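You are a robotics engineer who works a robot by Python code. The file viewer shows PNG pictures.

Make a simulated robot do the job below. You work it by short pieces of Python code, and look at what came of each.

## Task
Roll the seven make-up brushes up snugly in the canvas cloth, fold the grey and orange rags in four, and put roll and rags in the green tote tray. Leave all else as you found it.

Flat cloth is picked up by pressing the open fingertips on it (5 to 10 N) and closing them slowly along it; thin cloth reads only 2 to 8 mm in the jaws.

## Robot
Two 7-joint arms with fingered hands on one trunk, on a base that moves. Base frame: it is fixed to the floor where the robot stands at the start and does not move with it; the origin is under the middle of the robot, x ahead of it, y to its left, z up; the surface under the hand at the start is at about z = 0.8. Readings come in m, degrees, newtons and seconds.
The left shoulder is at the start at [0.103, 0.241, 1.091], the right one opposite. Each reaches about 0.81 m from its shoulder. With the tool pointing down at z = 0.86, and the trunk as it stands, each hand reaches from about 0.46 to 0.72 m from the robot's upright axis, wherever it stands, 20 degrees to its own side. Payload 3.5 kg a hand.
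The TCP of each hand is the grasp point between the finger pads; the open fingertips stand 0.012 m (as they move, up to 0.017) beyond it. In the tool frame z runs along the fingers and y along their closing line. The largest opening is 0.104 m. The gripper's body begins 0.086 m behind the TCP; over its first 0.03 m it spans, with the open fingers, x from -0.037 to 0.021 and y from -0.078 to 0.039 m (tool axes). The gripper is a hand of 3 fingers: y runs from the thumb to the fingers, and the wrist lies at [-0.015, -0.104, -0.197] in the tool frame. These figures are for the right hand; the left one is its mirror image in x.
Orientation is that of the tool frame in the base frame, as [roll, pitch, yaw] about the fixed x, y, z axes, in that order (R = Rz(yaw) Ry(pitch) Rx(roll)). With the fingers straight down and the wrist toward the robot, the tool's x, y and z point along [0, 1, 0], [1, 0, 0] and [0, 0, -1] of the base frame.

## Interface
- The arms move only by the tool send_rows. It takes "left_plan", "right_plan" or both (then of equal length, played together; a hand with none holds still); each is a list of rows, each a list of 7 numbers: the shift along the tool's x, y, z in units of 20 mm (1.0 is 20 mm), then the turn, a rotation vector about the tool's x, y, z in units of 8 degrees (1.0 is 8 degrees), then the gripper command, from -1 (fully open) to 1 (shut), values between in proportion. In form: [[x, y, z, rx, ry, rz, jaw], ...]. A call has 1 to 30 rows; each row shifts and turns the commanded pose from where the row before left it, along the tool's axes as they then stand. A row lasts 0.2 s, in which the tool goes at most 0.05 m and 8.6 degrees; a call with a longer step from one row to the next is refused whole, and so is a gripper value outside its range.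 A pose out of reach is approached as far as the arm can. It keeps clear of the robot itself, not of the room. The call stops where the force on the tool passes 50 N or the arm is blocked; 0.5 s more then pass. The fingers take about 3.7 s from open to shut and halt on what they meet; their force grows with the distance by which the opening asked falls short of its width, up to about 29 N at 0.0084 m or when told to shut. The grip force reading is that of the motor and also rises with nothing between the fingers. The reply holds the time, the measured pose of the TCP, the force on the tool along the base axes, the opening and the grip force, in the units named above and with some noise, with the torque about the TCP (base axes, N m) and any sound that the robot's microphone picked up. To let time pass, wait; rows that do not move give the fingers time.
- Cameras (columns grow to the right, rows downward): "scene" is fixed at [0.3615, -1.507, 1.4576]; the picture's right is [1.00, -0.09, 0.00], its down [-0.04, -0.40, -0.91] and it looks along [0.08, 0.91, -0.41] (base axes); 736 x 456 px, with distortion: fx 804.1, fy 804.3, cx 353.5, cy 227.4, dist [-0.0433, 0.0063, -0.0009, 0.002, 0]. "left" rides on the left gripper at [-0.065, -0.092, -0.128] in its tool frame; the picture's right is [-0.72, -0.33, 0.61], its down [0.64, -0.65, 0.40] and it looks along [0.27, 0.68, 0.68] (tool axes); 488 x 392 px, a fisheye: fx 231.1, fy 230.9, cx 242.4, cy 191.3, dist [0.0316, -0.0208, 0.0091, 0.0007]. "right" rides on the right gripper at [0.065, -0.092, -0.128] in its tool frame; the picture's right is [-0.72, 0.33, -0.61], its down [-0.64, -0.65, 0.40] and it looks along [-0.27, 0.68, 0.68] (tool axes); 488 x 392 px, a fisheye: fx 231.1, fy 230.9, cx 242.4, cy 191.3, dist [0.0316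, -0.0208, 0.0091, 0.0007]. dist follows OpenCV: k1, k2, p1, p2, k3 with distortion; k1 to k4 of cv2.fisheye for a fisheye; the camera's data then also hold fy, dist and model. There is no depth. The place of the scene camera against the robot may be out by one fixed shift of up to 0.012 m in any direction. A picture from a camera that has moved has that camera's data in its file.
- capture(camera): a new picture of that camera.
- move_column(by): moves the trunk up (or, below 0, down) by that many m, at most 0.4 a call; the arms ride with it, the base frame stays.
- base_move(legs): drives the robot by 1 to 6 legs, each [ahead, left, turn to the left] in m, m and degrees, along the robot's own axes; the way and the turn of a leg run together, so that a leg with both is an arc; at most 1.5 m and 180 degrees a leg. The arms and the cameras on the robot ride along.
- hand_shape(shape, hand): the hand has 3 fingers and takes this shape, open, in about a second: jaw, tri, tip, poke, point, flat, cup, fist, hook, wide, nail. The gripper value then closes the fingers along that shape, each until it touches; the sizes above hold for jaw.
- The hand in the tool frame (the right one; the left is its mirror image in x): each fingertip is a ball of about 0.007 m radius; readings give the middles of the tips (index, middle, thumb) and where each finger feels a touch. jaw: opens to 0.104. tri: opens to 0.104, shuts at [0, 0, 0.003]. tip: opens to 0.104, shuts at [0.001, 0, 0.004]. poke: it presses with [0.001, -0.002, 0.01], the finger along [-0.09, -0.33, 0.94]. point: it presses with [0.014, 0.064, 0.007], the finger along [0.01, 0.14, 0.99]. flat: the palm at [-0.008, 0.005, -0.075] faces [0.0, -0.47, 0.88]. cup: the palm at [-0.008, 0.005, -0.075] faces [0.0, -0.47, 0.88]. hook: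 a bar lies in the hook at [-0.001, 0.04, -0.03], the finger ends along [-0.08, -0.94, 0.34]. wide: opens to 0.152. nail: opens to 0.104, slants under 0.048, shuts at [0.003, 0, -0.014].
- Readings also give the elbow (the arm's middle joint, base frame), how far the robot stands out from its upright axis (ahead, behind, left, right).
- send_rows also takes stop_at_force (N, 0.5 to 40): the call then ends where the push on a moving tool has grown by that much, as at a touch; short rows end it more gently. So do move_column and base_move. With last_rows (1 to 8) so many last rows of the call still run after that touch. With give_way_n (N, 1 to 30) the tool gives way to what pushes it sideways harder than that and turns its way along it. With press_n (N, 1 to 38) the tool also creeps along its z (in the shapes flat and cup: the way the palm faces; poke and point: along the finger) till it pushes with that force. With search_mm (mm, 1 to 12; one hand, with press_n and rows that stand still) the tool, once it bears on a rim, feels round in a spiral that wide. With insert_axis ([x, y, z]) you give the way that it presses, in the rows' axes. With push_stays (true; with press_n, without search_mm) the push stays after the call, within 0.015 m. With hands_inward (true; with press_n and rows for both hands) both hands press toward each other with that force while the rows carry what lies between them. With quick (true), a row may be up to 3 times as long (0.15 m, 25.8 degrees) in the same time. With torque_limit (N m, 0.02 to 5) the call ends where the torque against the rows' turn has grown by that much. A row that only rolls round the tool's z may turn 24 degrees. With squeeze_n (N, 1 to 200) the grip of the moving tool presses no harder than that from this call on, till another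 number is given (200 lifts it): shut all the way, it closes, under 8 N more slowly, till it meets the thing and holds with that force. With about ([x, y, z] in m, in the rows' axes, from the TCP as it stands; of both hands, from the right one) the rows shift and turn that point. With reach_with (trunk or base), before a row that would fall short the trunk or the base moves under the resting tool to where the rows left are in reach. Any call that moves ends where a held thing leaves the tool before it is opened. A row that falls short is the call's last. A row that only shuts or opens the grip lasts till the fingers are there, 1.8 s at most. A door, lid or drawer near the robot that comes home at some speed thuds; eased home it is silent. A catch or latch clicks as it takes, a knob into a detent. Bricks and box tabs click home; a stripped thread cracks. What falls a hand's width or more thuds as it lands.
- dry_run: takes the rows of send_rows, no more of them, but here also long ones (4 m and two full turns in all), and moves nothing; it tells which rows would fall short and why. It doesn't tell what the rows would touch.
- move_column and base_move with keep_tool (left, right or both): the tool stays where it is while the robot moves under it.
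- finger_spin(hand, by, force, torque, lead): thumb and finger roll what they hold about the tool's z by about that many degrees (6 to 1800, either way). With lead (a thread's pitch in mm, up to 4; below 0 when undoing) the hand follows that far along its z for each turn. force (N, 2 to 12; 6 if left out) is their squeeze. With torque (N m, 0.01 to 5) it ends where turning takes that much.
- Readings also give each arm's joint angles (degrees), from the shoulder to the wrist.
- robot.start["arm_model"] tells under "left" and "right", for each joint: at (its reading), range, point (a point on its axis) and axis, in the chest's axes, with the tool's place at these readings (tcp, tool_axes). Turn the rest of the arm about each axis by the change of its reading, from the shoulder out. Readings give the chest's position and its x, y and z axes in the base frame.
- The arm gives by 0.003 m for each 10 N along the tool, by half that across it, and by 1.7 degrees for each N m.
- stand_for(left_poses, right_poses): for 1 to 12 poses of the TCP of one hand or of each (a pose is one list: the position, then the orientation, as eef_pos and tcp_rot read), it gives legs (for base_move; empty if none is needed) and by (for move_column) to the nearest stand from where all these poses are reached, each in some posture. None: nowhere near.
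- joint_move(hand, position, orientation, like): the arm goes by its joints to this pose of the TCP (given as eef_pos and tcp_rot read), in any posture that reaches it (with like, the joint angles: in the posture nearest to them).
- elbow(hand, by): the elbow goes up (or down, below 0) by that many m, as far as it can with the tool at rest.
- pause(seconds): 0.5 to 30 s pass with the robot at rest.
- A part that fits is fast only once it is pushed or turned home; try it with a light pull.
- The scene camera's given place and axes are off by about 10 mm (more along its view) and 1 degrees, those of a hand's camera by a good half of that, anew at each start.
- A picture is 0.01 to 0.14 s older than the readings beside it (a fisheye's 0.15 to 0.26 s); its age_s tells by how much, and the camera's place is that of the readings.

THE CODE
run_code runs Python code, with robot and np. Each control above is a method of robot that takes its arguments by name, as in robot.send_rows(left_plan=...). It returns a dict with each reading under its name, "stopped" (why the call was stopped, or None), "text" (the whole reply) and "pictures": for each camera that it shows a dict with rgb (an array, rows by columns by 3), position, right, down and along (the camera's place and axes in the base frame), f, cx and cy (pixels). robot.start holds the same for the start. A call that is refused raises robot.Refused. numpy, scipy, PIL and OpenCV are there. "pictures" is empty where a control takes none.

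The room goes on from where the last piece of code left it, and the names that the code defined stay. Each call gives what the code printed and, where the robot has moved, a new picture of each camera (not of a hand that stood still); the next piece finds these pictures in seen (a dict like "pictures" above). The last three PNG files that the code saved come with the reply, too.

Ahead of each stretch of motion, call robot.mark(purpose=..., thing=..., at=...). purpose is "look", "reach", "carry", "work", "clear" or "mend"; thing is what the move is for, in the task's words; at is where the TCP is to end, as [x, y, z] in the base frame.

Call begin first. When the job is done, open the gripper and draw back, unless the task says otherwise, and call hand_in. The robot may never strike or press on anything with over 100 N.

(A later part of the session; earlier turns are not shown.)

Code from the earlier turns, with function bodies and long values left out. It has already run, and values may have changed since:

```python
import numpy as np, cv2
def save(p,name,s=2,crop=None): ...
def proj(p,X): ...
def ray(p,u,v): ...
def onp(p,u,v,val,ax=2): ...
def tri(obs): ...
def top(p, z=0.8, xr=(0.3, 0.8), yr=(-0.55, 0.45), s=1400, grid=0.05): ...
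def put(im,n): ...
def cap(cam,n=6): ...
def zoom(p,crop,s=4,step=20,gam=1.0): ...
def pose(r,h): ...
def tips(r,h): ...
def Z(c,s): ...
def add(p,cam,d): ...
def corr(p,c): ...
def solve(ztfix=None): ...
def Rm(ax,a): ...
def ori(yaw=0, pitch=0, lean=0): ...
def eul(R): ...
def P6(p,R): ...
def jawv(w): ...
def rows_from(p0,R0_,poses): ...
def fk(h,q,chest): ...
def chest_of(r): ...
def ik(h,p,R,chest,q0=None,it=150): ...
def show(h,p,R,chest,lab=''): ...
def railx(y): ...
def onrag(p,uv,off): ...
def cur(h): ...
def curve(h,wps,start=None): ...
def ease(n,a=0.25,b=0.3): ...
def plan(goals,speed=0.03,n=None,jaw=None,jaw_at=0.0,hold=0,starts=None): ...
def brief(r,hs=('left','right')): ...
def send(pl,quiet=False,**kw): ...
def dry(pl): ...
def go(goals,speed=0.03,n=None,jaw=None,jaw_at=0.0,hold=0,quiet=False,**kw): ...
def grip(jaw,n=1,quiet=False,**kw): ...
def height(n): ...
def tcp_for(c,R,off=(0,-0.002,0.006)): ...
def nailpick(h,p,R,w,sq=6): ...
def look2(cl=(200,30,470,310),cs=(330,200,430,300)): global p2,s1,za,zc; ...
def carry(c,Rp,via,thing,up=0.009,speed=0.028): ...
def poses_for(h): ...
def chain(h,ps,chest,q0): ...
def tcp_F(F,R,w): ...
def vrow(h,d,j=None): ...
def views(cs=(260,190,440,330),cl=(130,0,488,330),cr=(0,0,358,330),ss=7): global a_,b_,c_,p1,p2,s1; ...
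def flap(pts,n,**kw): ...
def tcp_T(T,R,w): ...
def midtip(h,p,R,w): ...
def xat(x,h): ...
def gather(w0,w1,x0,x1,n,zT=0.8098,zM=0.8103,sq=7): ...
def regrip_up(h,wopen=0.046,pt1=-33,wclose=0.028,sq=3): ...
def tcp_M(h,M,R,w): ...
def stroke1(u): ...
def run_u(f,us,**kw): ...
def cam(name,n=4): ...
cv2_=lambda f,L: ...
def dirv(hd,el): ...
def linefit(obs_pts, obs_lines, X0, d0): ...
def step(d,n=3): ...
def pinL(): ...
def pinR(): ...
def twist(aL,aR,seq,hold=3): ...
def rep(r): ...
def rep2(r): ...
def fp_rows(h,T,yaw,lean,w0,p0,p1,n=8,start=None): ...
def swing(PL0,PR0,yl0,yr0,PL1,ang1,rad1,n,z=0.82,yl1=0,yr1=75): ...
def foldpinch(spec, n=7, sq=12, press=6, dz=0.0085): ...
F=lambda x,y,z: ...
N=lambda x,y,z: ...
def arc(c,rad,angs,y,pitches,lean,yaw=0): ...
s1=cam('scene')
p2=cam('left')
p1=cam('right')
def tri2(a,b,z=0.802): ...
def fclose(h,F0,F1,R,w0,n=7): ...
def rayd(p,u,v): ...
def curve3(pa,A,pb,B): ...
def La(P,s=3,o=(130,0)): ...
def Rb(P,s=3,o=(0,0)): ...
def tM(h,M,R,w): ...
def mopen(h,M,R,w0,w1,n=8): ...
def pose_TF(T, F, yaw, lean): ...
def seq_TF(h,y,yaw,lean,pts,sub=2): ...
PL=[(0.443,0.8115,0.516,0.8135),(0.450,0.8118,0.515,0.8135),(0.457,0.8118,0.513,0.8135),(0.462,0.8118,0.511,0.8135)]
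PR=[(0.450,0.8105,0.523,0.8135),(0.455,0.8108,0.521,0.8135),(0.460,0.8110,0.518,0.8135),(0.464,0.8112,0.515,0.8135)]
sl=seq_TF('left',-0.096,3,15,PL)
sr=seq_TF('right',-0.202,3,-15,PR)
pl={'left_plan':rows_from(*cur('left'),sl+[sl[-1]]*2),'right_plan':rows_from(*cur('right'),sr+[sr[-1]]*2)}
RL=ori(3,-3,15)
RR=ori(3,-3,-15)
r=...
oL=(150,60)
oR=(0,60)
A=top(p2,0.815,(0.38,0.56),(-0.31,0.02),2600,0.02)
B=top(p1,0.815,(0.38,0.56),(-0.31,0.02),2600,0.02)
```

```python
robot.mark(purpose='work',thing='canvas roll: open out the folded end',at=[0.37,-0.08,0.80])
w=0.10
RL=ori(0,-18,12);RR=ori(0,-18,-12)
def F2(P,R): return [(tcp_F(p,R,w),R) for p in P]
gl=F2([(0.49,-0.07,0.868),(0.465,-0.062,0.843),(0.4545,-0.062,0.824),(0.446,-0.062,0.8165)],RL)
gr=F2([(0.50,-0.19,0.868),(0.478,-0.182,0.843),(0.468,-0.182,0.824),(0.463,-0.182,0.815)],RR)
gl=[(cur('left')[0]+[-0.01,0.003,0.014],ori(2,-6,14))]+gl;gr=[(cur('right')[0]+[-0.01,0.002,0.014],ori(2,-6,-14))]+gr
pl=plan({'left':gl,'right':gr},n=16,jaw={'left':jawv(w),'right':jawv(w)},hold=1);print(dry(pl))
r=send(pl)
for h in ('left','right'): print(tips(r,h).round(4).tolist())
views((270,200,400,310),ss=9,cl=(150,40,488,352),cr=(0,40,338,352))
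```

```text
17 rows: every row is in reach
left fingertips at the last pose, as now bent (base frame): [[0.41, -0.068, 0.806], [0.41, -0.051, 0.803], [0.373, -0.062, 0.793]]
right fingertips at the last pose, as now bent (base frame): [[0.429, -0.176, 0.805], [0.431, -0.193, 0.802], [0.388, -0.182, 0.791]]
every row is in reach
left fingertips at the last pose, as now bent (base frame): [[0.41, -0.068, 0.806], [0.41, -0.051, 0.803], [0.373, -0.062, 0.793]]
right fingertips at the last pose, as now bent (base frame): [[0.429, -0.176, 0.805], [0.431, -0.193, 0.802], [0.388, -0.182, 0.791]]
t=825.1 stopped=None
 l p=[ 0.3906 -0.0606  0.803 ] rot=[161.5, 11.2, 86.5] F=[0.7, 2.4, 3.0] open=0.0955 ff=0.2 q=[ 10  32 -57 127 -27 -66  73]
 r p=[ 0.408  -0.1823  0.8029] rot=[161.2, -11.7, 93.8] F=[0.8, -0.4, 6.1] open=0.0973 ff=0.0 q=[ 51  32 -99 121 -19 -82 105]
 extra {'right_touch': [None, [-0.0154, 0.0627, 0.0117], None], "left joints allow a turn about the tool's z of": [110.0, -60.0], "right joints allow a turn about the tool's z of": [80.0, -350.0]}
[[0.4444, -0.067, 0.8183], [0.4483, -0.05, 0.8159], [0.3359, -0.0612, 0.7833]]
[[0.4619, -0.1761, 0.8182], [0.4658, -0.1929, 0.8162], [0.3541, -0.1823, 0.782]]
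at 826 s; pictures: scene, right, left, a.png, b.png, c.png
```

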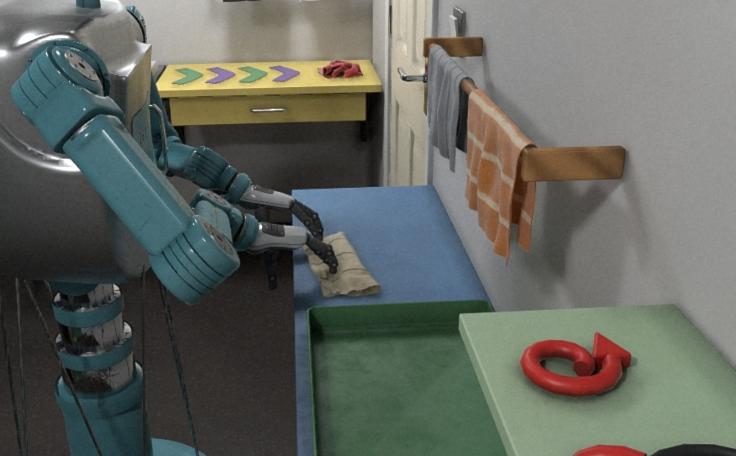

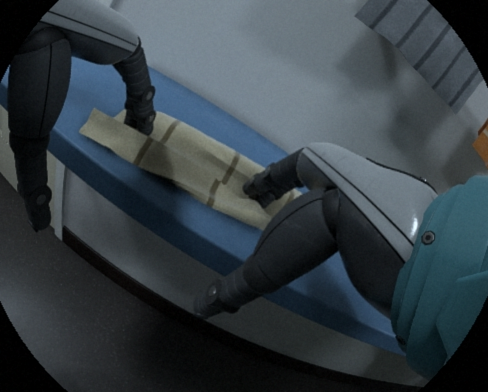

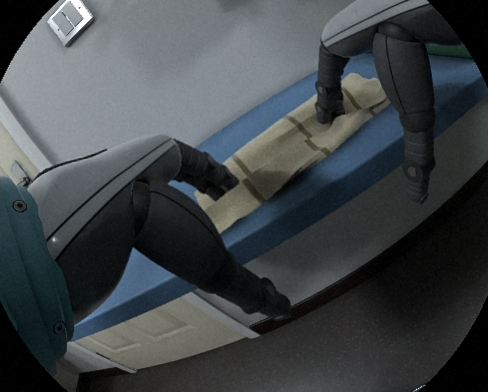

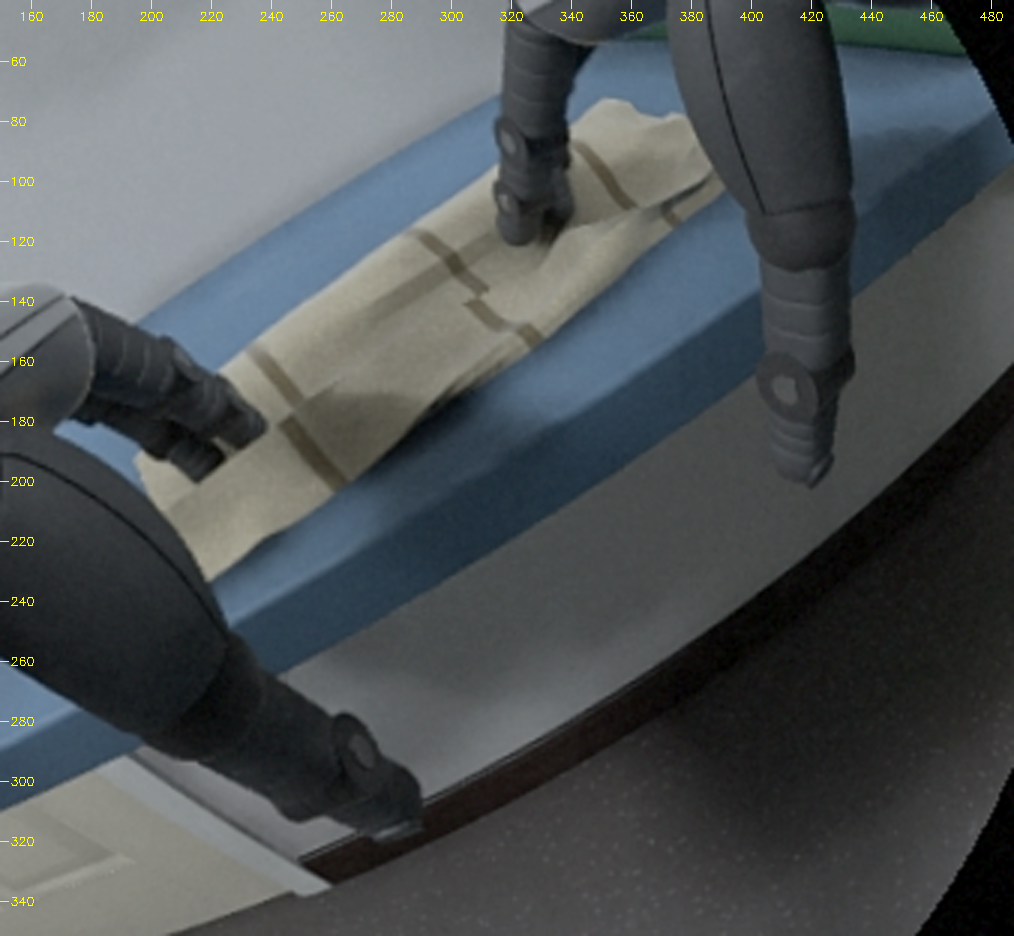

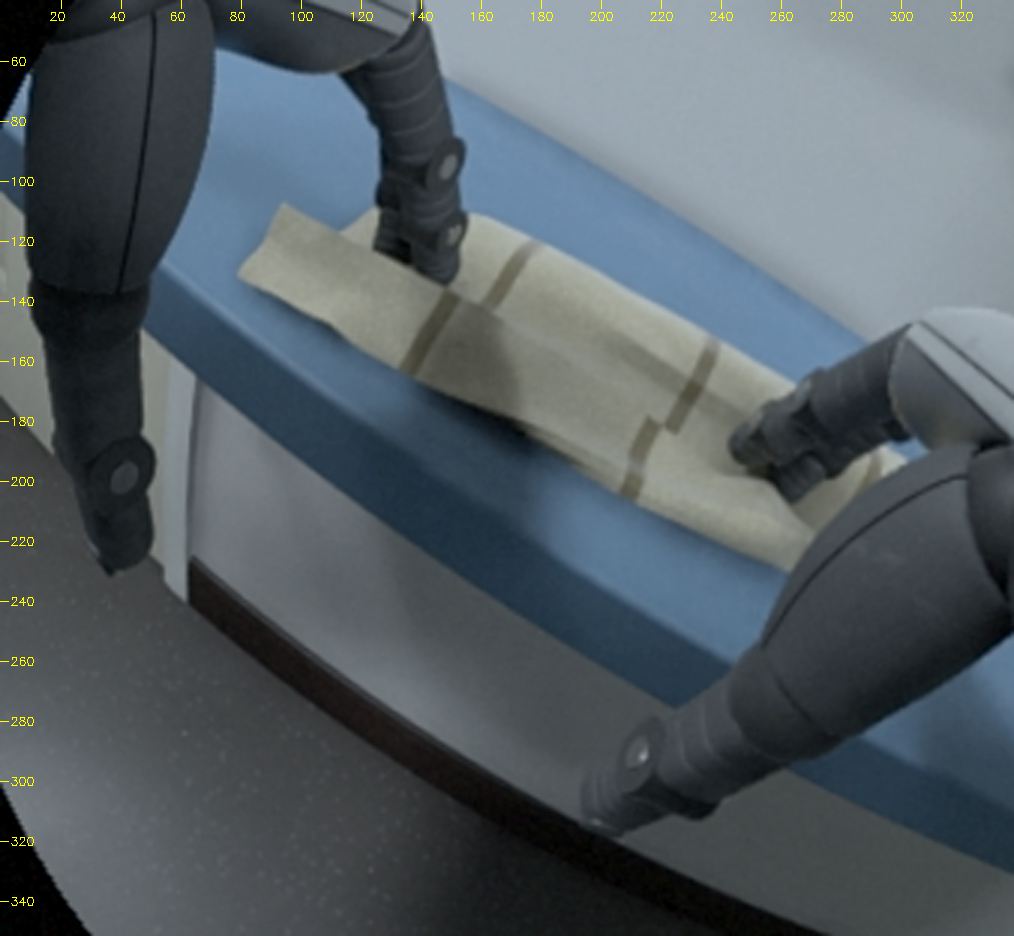

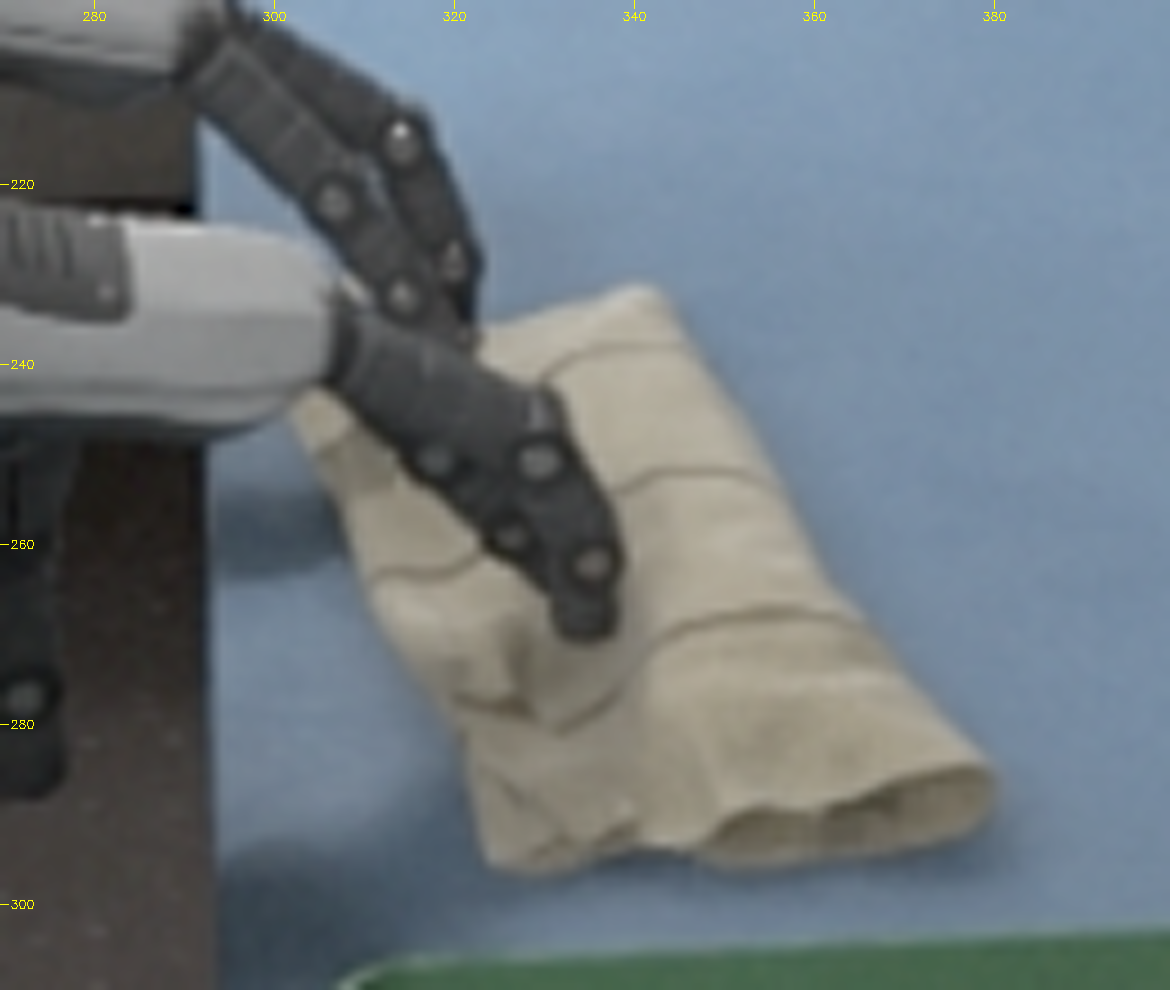

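```python
r=go({'left':F2([(0.432,-0.063,0.8138),(0.418,-0.064,0.8125),(0.398,-0.065,0.812)],RL)},n=9,hold=1)
print(tips(r,'left').round(4).tolist())
views((270,200,400,310),ss=9,cl=(150,40,488,352),cr=(0,40,338,352))
```

```text
t=829.9 stopped=None
 l p=[ 0.3424 -0.0644  0.7973] rot=[161.6, 11.8, 85.9] F=[0.5, 1.3, 1.2] open=0.0955 ff=0.1 q=[  4  34 -61 130 -35 -67  76]
 extra {"left joints allow a turn about the tool's z of": [120.0, -10.0]}
[[0.3973, -0.0717, 0.8134], [0.3984, -0.0545, 0.8091], [0.2877, -0.0646, 0.7778]]
at 830 s; pictures: scene, left, a.png, b.png, c.png
```

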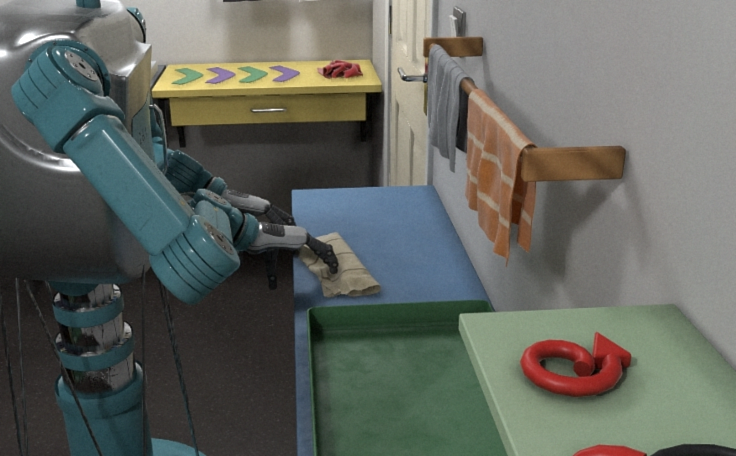

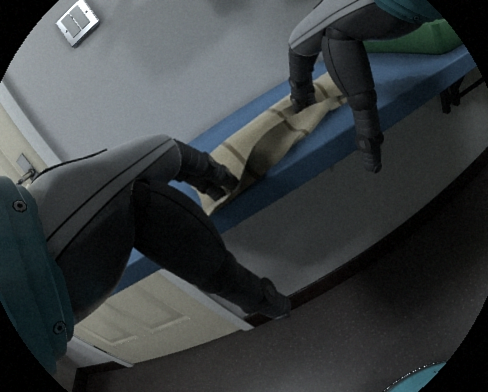

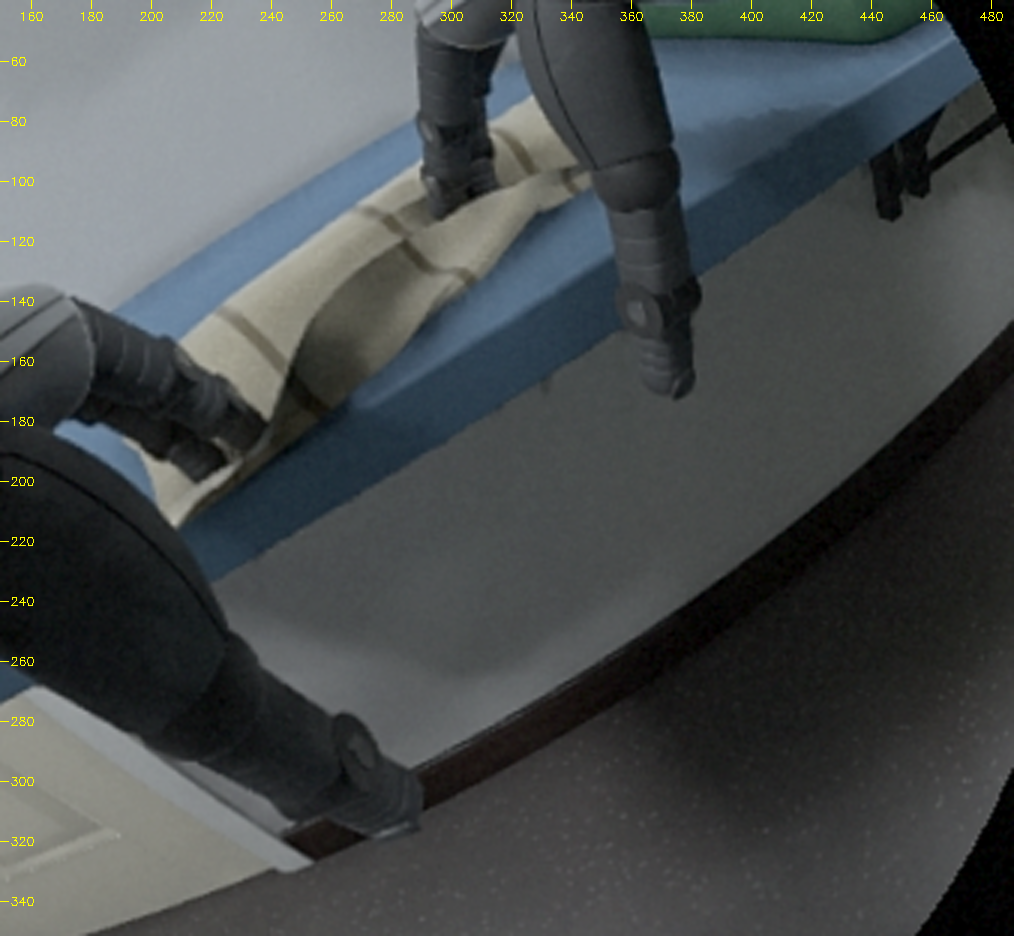

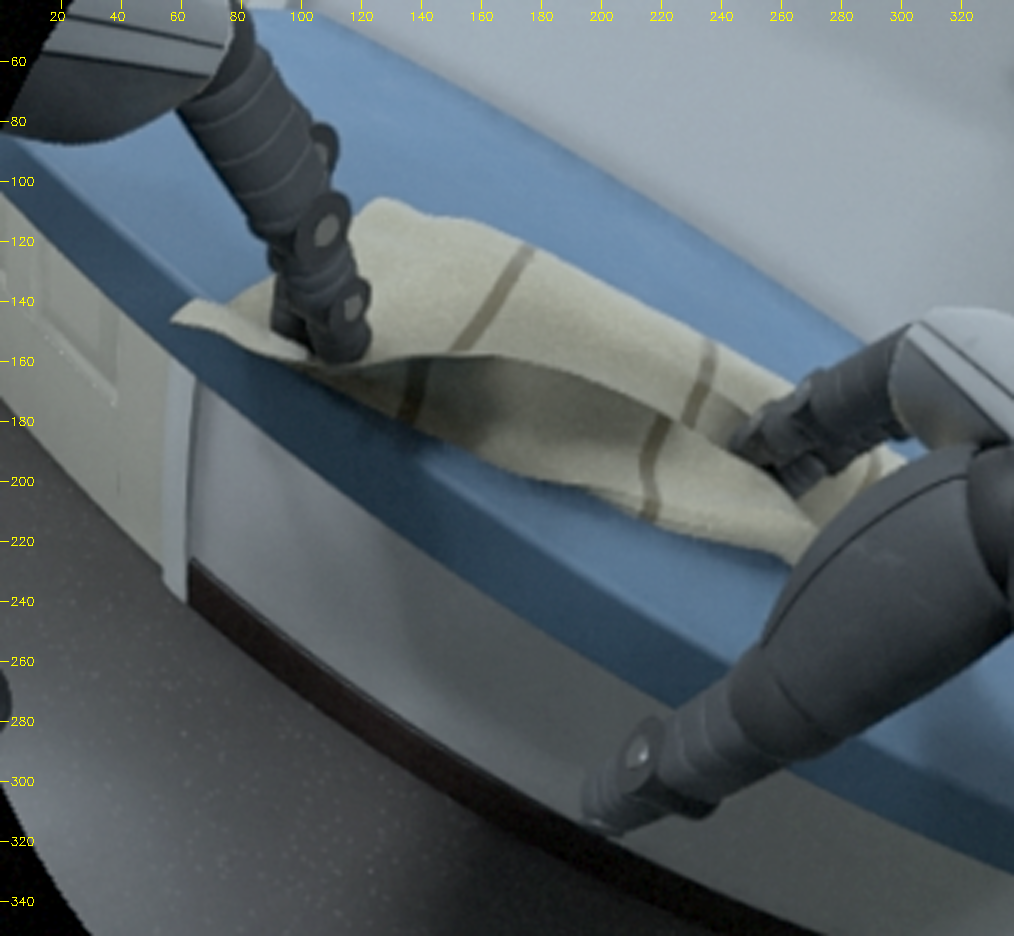

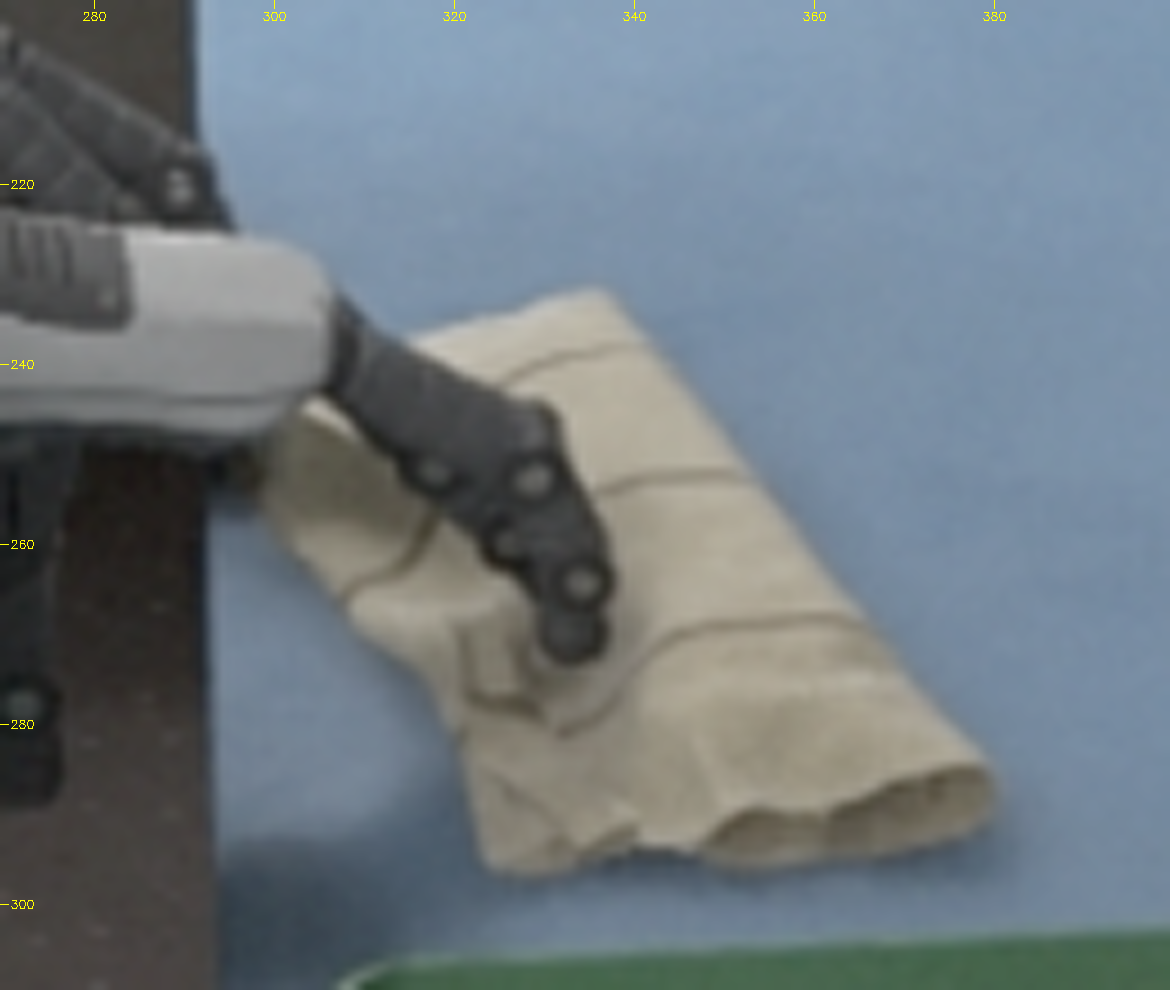

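```python
r=go({'right':F2([(0.452,-0.183,0.8155),(0.438,-0.188,0.8135),(0.428,-0.205,0.813),(0.426,-0.23,0.813),(0.424,-0.252,0.8125),(0.408,-0.256,0.8125)],RR)},n=15,hold=1)
print(tips(r,'right').round(4).tolist())
views((270,200,400,310),ss=9,cl=(150,40,488,352),cr=(0,40,338,352))
```

```text
t=833.2 stopped=None
 r p=[ 0.3528 -0.2575  0.7982] rot=[161.5, -11.1, 93.8] F=[0.9, 0.5, 2.1] open=0.0969 ff=0.1 q=[  46   47 -105  133  -29  -80  109]
 extra {"right joints allow a turn about the tool's z of": [90.0, -330.0]}
[[0.4068, -0.251, 0.8132], [0.4097, -0.2673, 0.8103], [0.2988, -0.2577, 0.7776]]
at 833 s; pictures: scene, right, a.png, b.png, c.png
```

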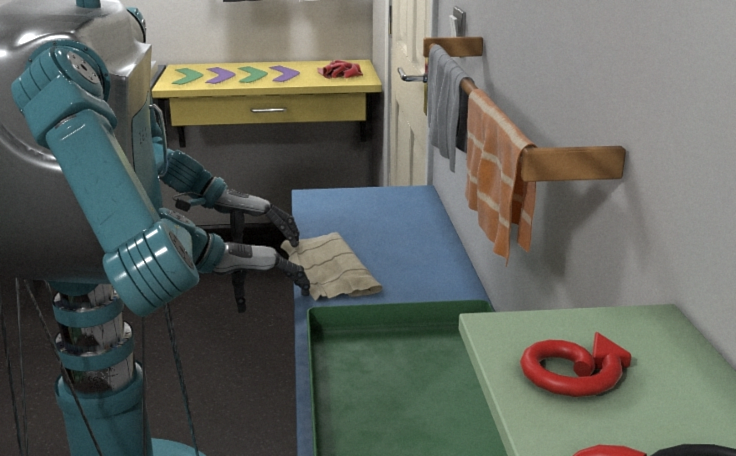

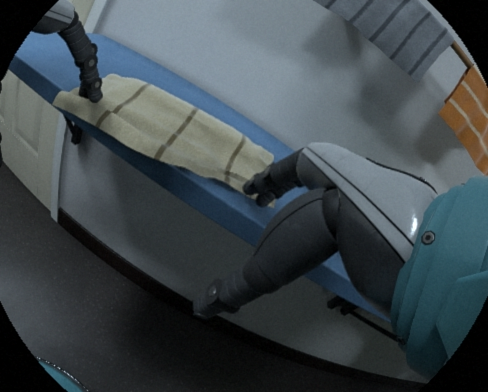

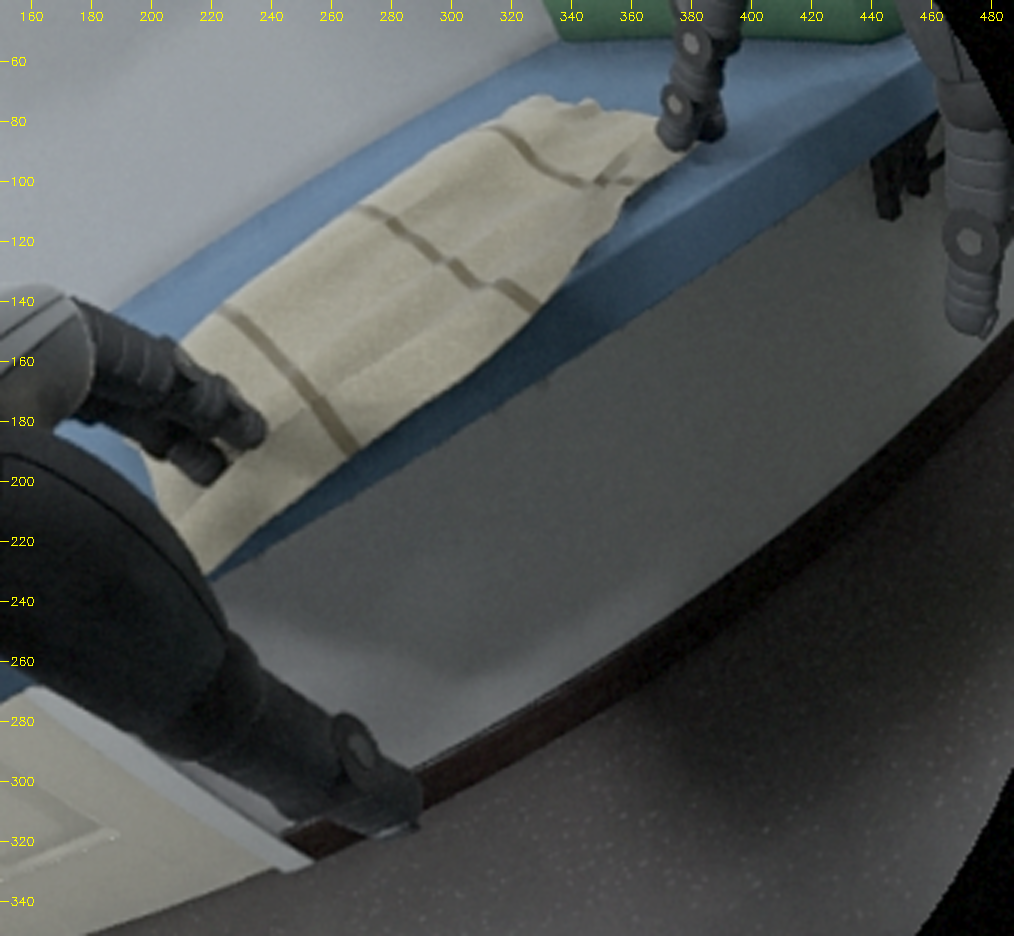

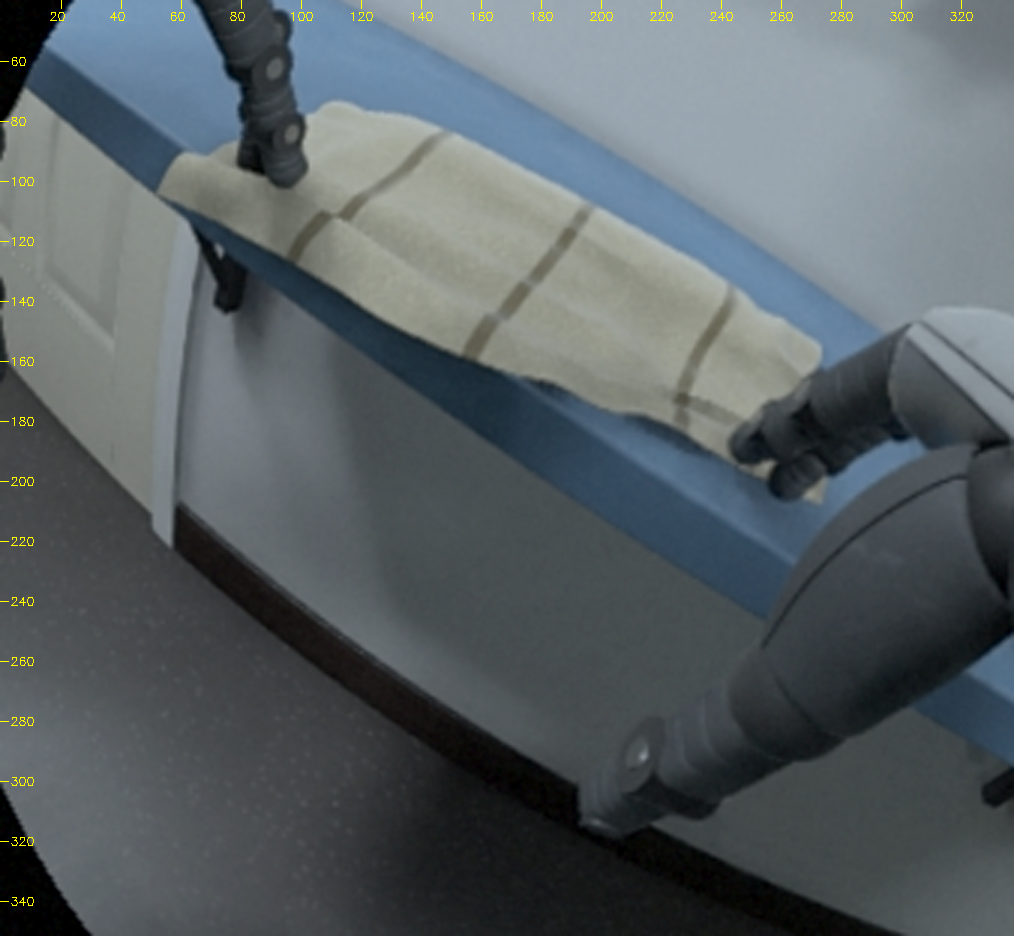

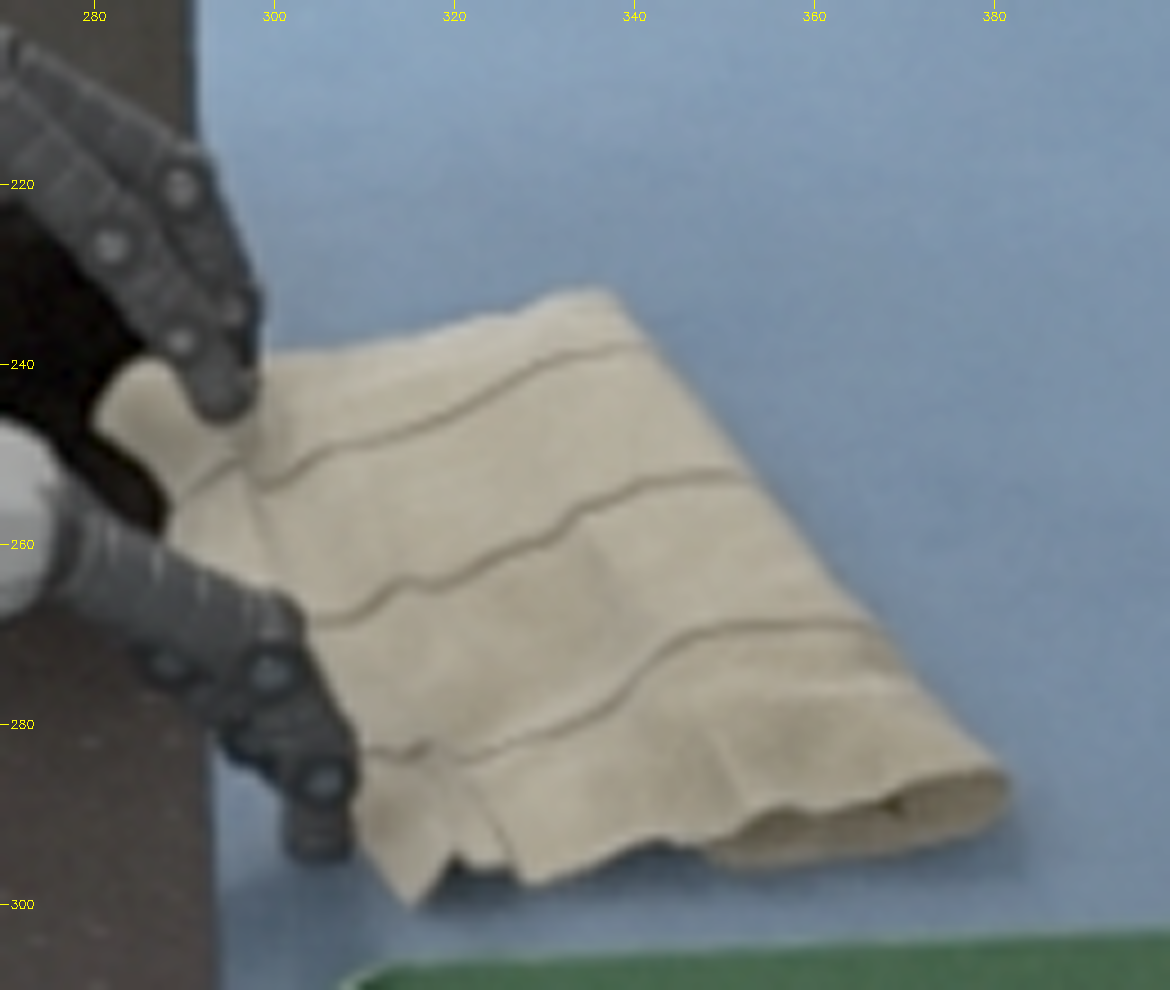

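```python
robot.mark(purpose='reach',thing='canvas roll',at=[0.48,-0.148,0.87])
RR=ori(11,-1,-2)
pl=plan({'left':[(cur('left')[0]+[0.003,0.003,0.035],RL),([0.42,-0.01,0.885],ori(0,-8,14)),([0.455,0.02,0.89],ori(0,-2,14))],
         'right':[(cur('right')[0]+[0.003,0,0.04],ori(0,-18,-12)),([0.42,-0.21,0.875],ori(5,-8,-7)),([0.478,-0.15,0.868],RR)]},speed=0.026,jaw={'left':jawv(0.03),'right':jawv(0.075)},jaw_at=0.35,hold=1)
print(dry(pl))
r=send(pl)
views((270,200,400,310),ss=9,cl=(170,20,488,332),cr=(0,60,338,372))
A=top(p2,0.812,(0.36,0.56),(-0.31,0.02),2600,0.02);B=top(p1,0.812,(0.36,0.56),(-0.31,0.02),2600,0.02)
put(np.hstack([A,B]),'c.png')
```

```text
12 rows: every row is in reach
left fingertips at the last pose, as now bent (base frame): [[0.512, 0.013, 0.891], [0.512, 0.03, 0.886], [0.397, 0.019, 0.886]]
right fingertips at the last pose, as now bent (base frame): [[0.532, -0.133, 0.865], [0.536, -0.149, 0.865], [0.421, -0.161, 0.865]]
every row is in reach
left fingertips at the last pose, as now bent (base frame): [[0.512, 0.013, 0.891], [0.512, 0.03, 0.886], [0.397, 0.019, 0.886]]
right fingertips at the last pose, as now bent (base frame): [[0.532, -0.133, 0.865], [0.536, -0.149, 0.865], [0.421, -0.161, 0.865]]
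t=836.0 stopped=None
 l p=[0.4554 0.0198 0.8903] rot=[178.1, 13.6, 89.9] F=[0.3, 0.8, 0.8] open=0.0285 ff=0.1 q=[ 29  42 -37 130  25 -80  59]
 r p=[ 0.478  -0.1492  0.8681] rot=[179.1, -2.2, 101.0] F=[0.7, -1.1, 0.0] open=0.0773 ff=0.1 q=[ 72  22 -88 110  28 -80  80]
 extra {"left joints allow a turn about the tool's z of": [230.0, -40.0], "right joints allow a turn about the tool's z of": [120.0, -210.0]}
at 836 s; pictures: scene, right, left, a.png, b.png, c.png
```

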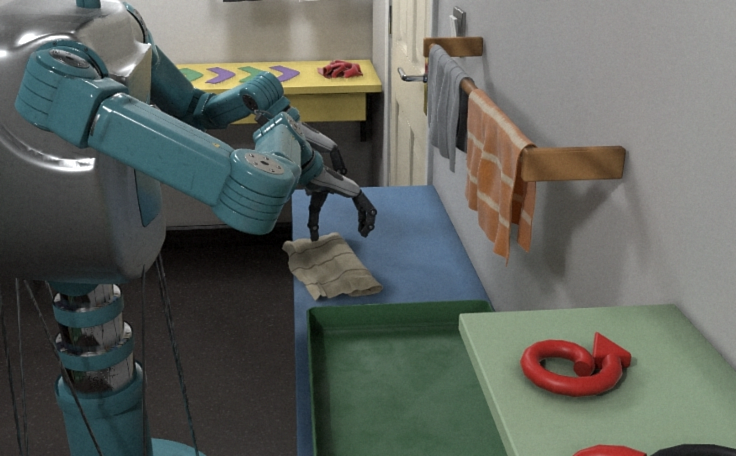

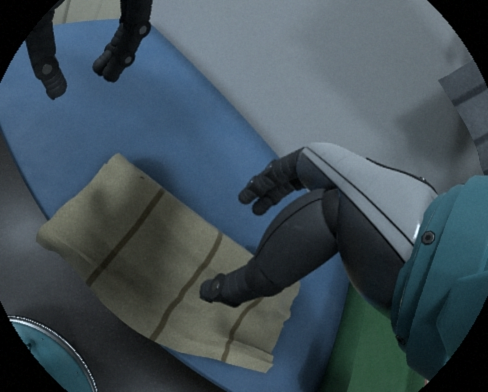

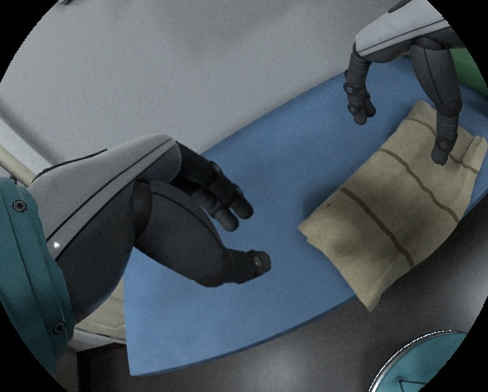

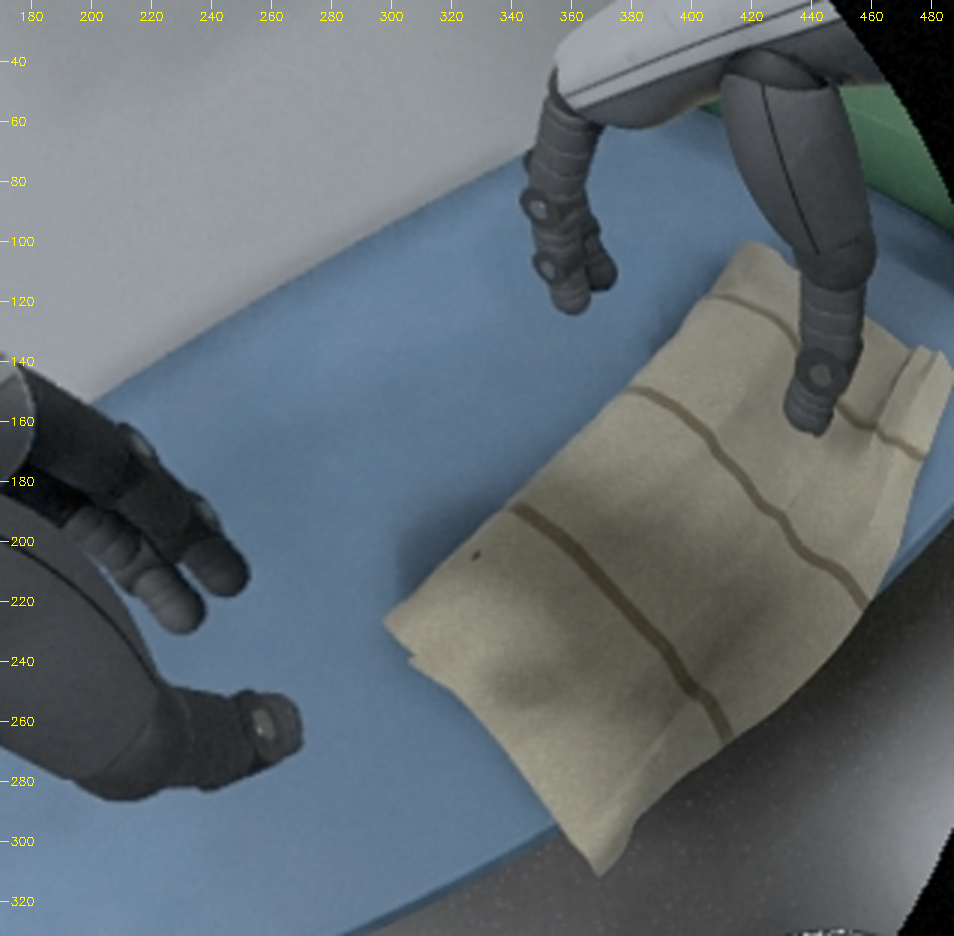

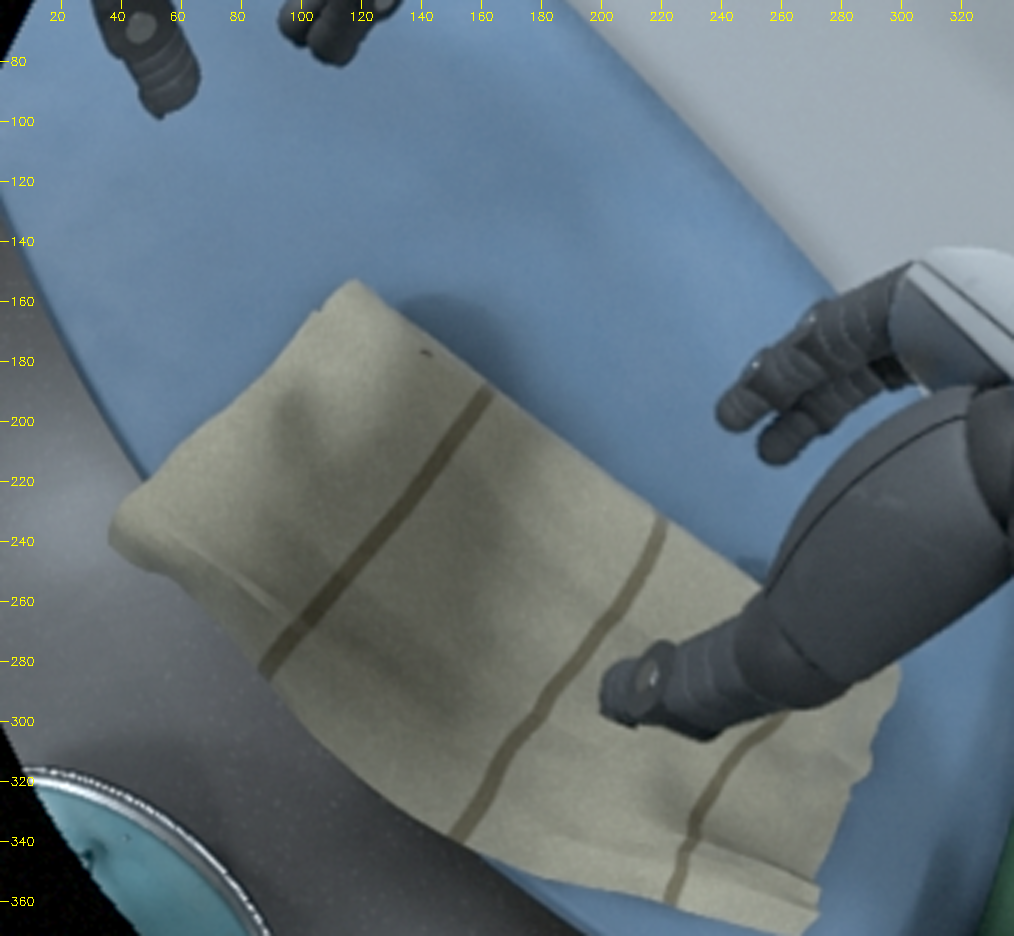

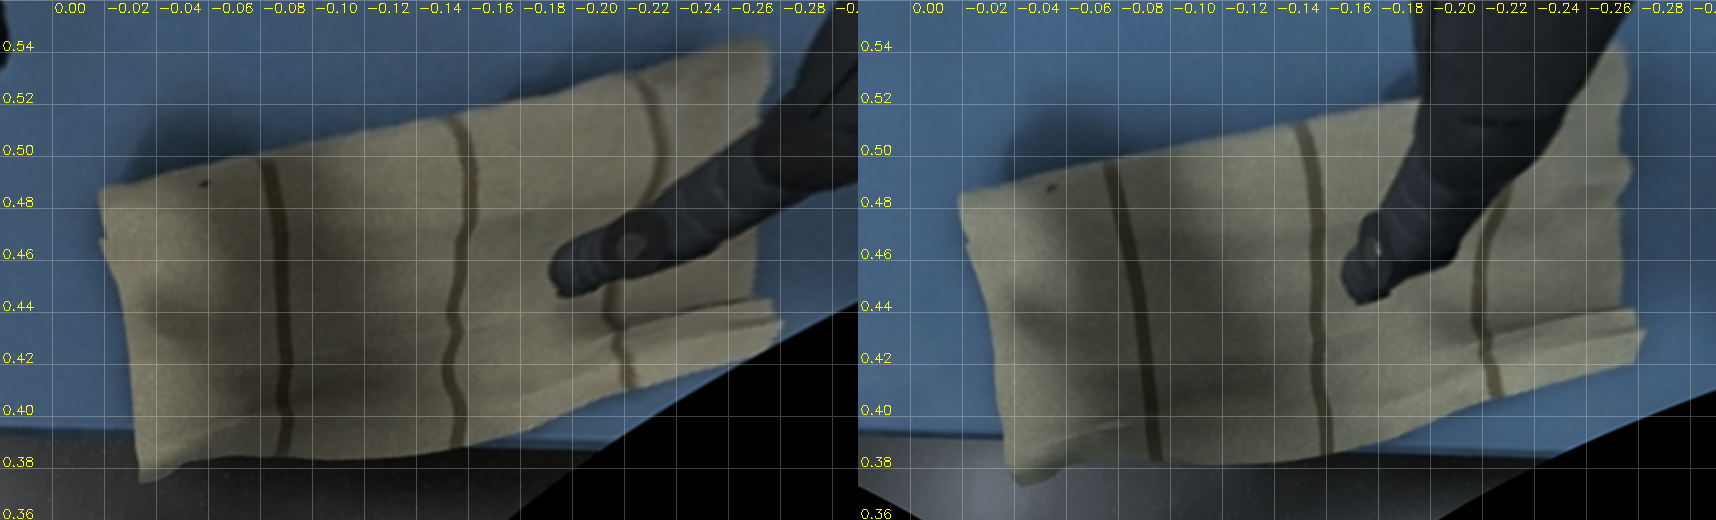

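```python
RR=ori(13,-1,-2);w=0.076
r=go({'right':[([0.482,-0.148,0.835],RR),([0.482,-0.148,0.8135],RR)]},n=7,quiet=True)
r=grip({'right':jawv(w)},n=2,press_n=3,quiet=True);print(tips(r,'right').round(4).tolist(),r['right_force'])
rows=[[0,0,0,0,0,0,jawv(x)] for x in np.linspace(w-0.006,0.0,12)]+[[0,0,0,0,0,0,1.0]]*2
r=send({'right_plan':rows},press_n=3,squeeze_n=9);print(tips(r,'right').round(4).tolist())
views((270,200,400,310),ss=9,cl=(170,20,488,332),cr=(0,60,338,372))
```

```text
[[0.5231, -0.1324, 0.8081], [0.5289, -0.1482, 0.8079], [0.4376, -0.1586, 0.8087]] [1.0, -0.5, 3.6]
t=842.0 stopped=None
 r p=[ 0.4823 -0.1479  0.816 ] rot=[179.1, -2.1, 103.0] F=[1.4, -0.4, 3.4] open=0.0444 ff=5.4 q=[ 67  22 -90 103  23 -72  78]
 extra {'left_mean force': [0.32, 0.89, 0.59], 'right_mean force': [0.71, -0.08, 3.92], 'right_touch': [[0.0061, 0.0239, 0.008], [-0.0115, 0.0253, 0.007], None], "right joints allow a turn about the tool's z of": [130.0, -50.0]}
[[0.5104, -0.135, 0.8128], [0.5154, -0.1512, 0.8122], [0.4532, -0.1542, 0.8127]]
at 842 s; pictures: scene, right, a.png, b.png, c.png
```

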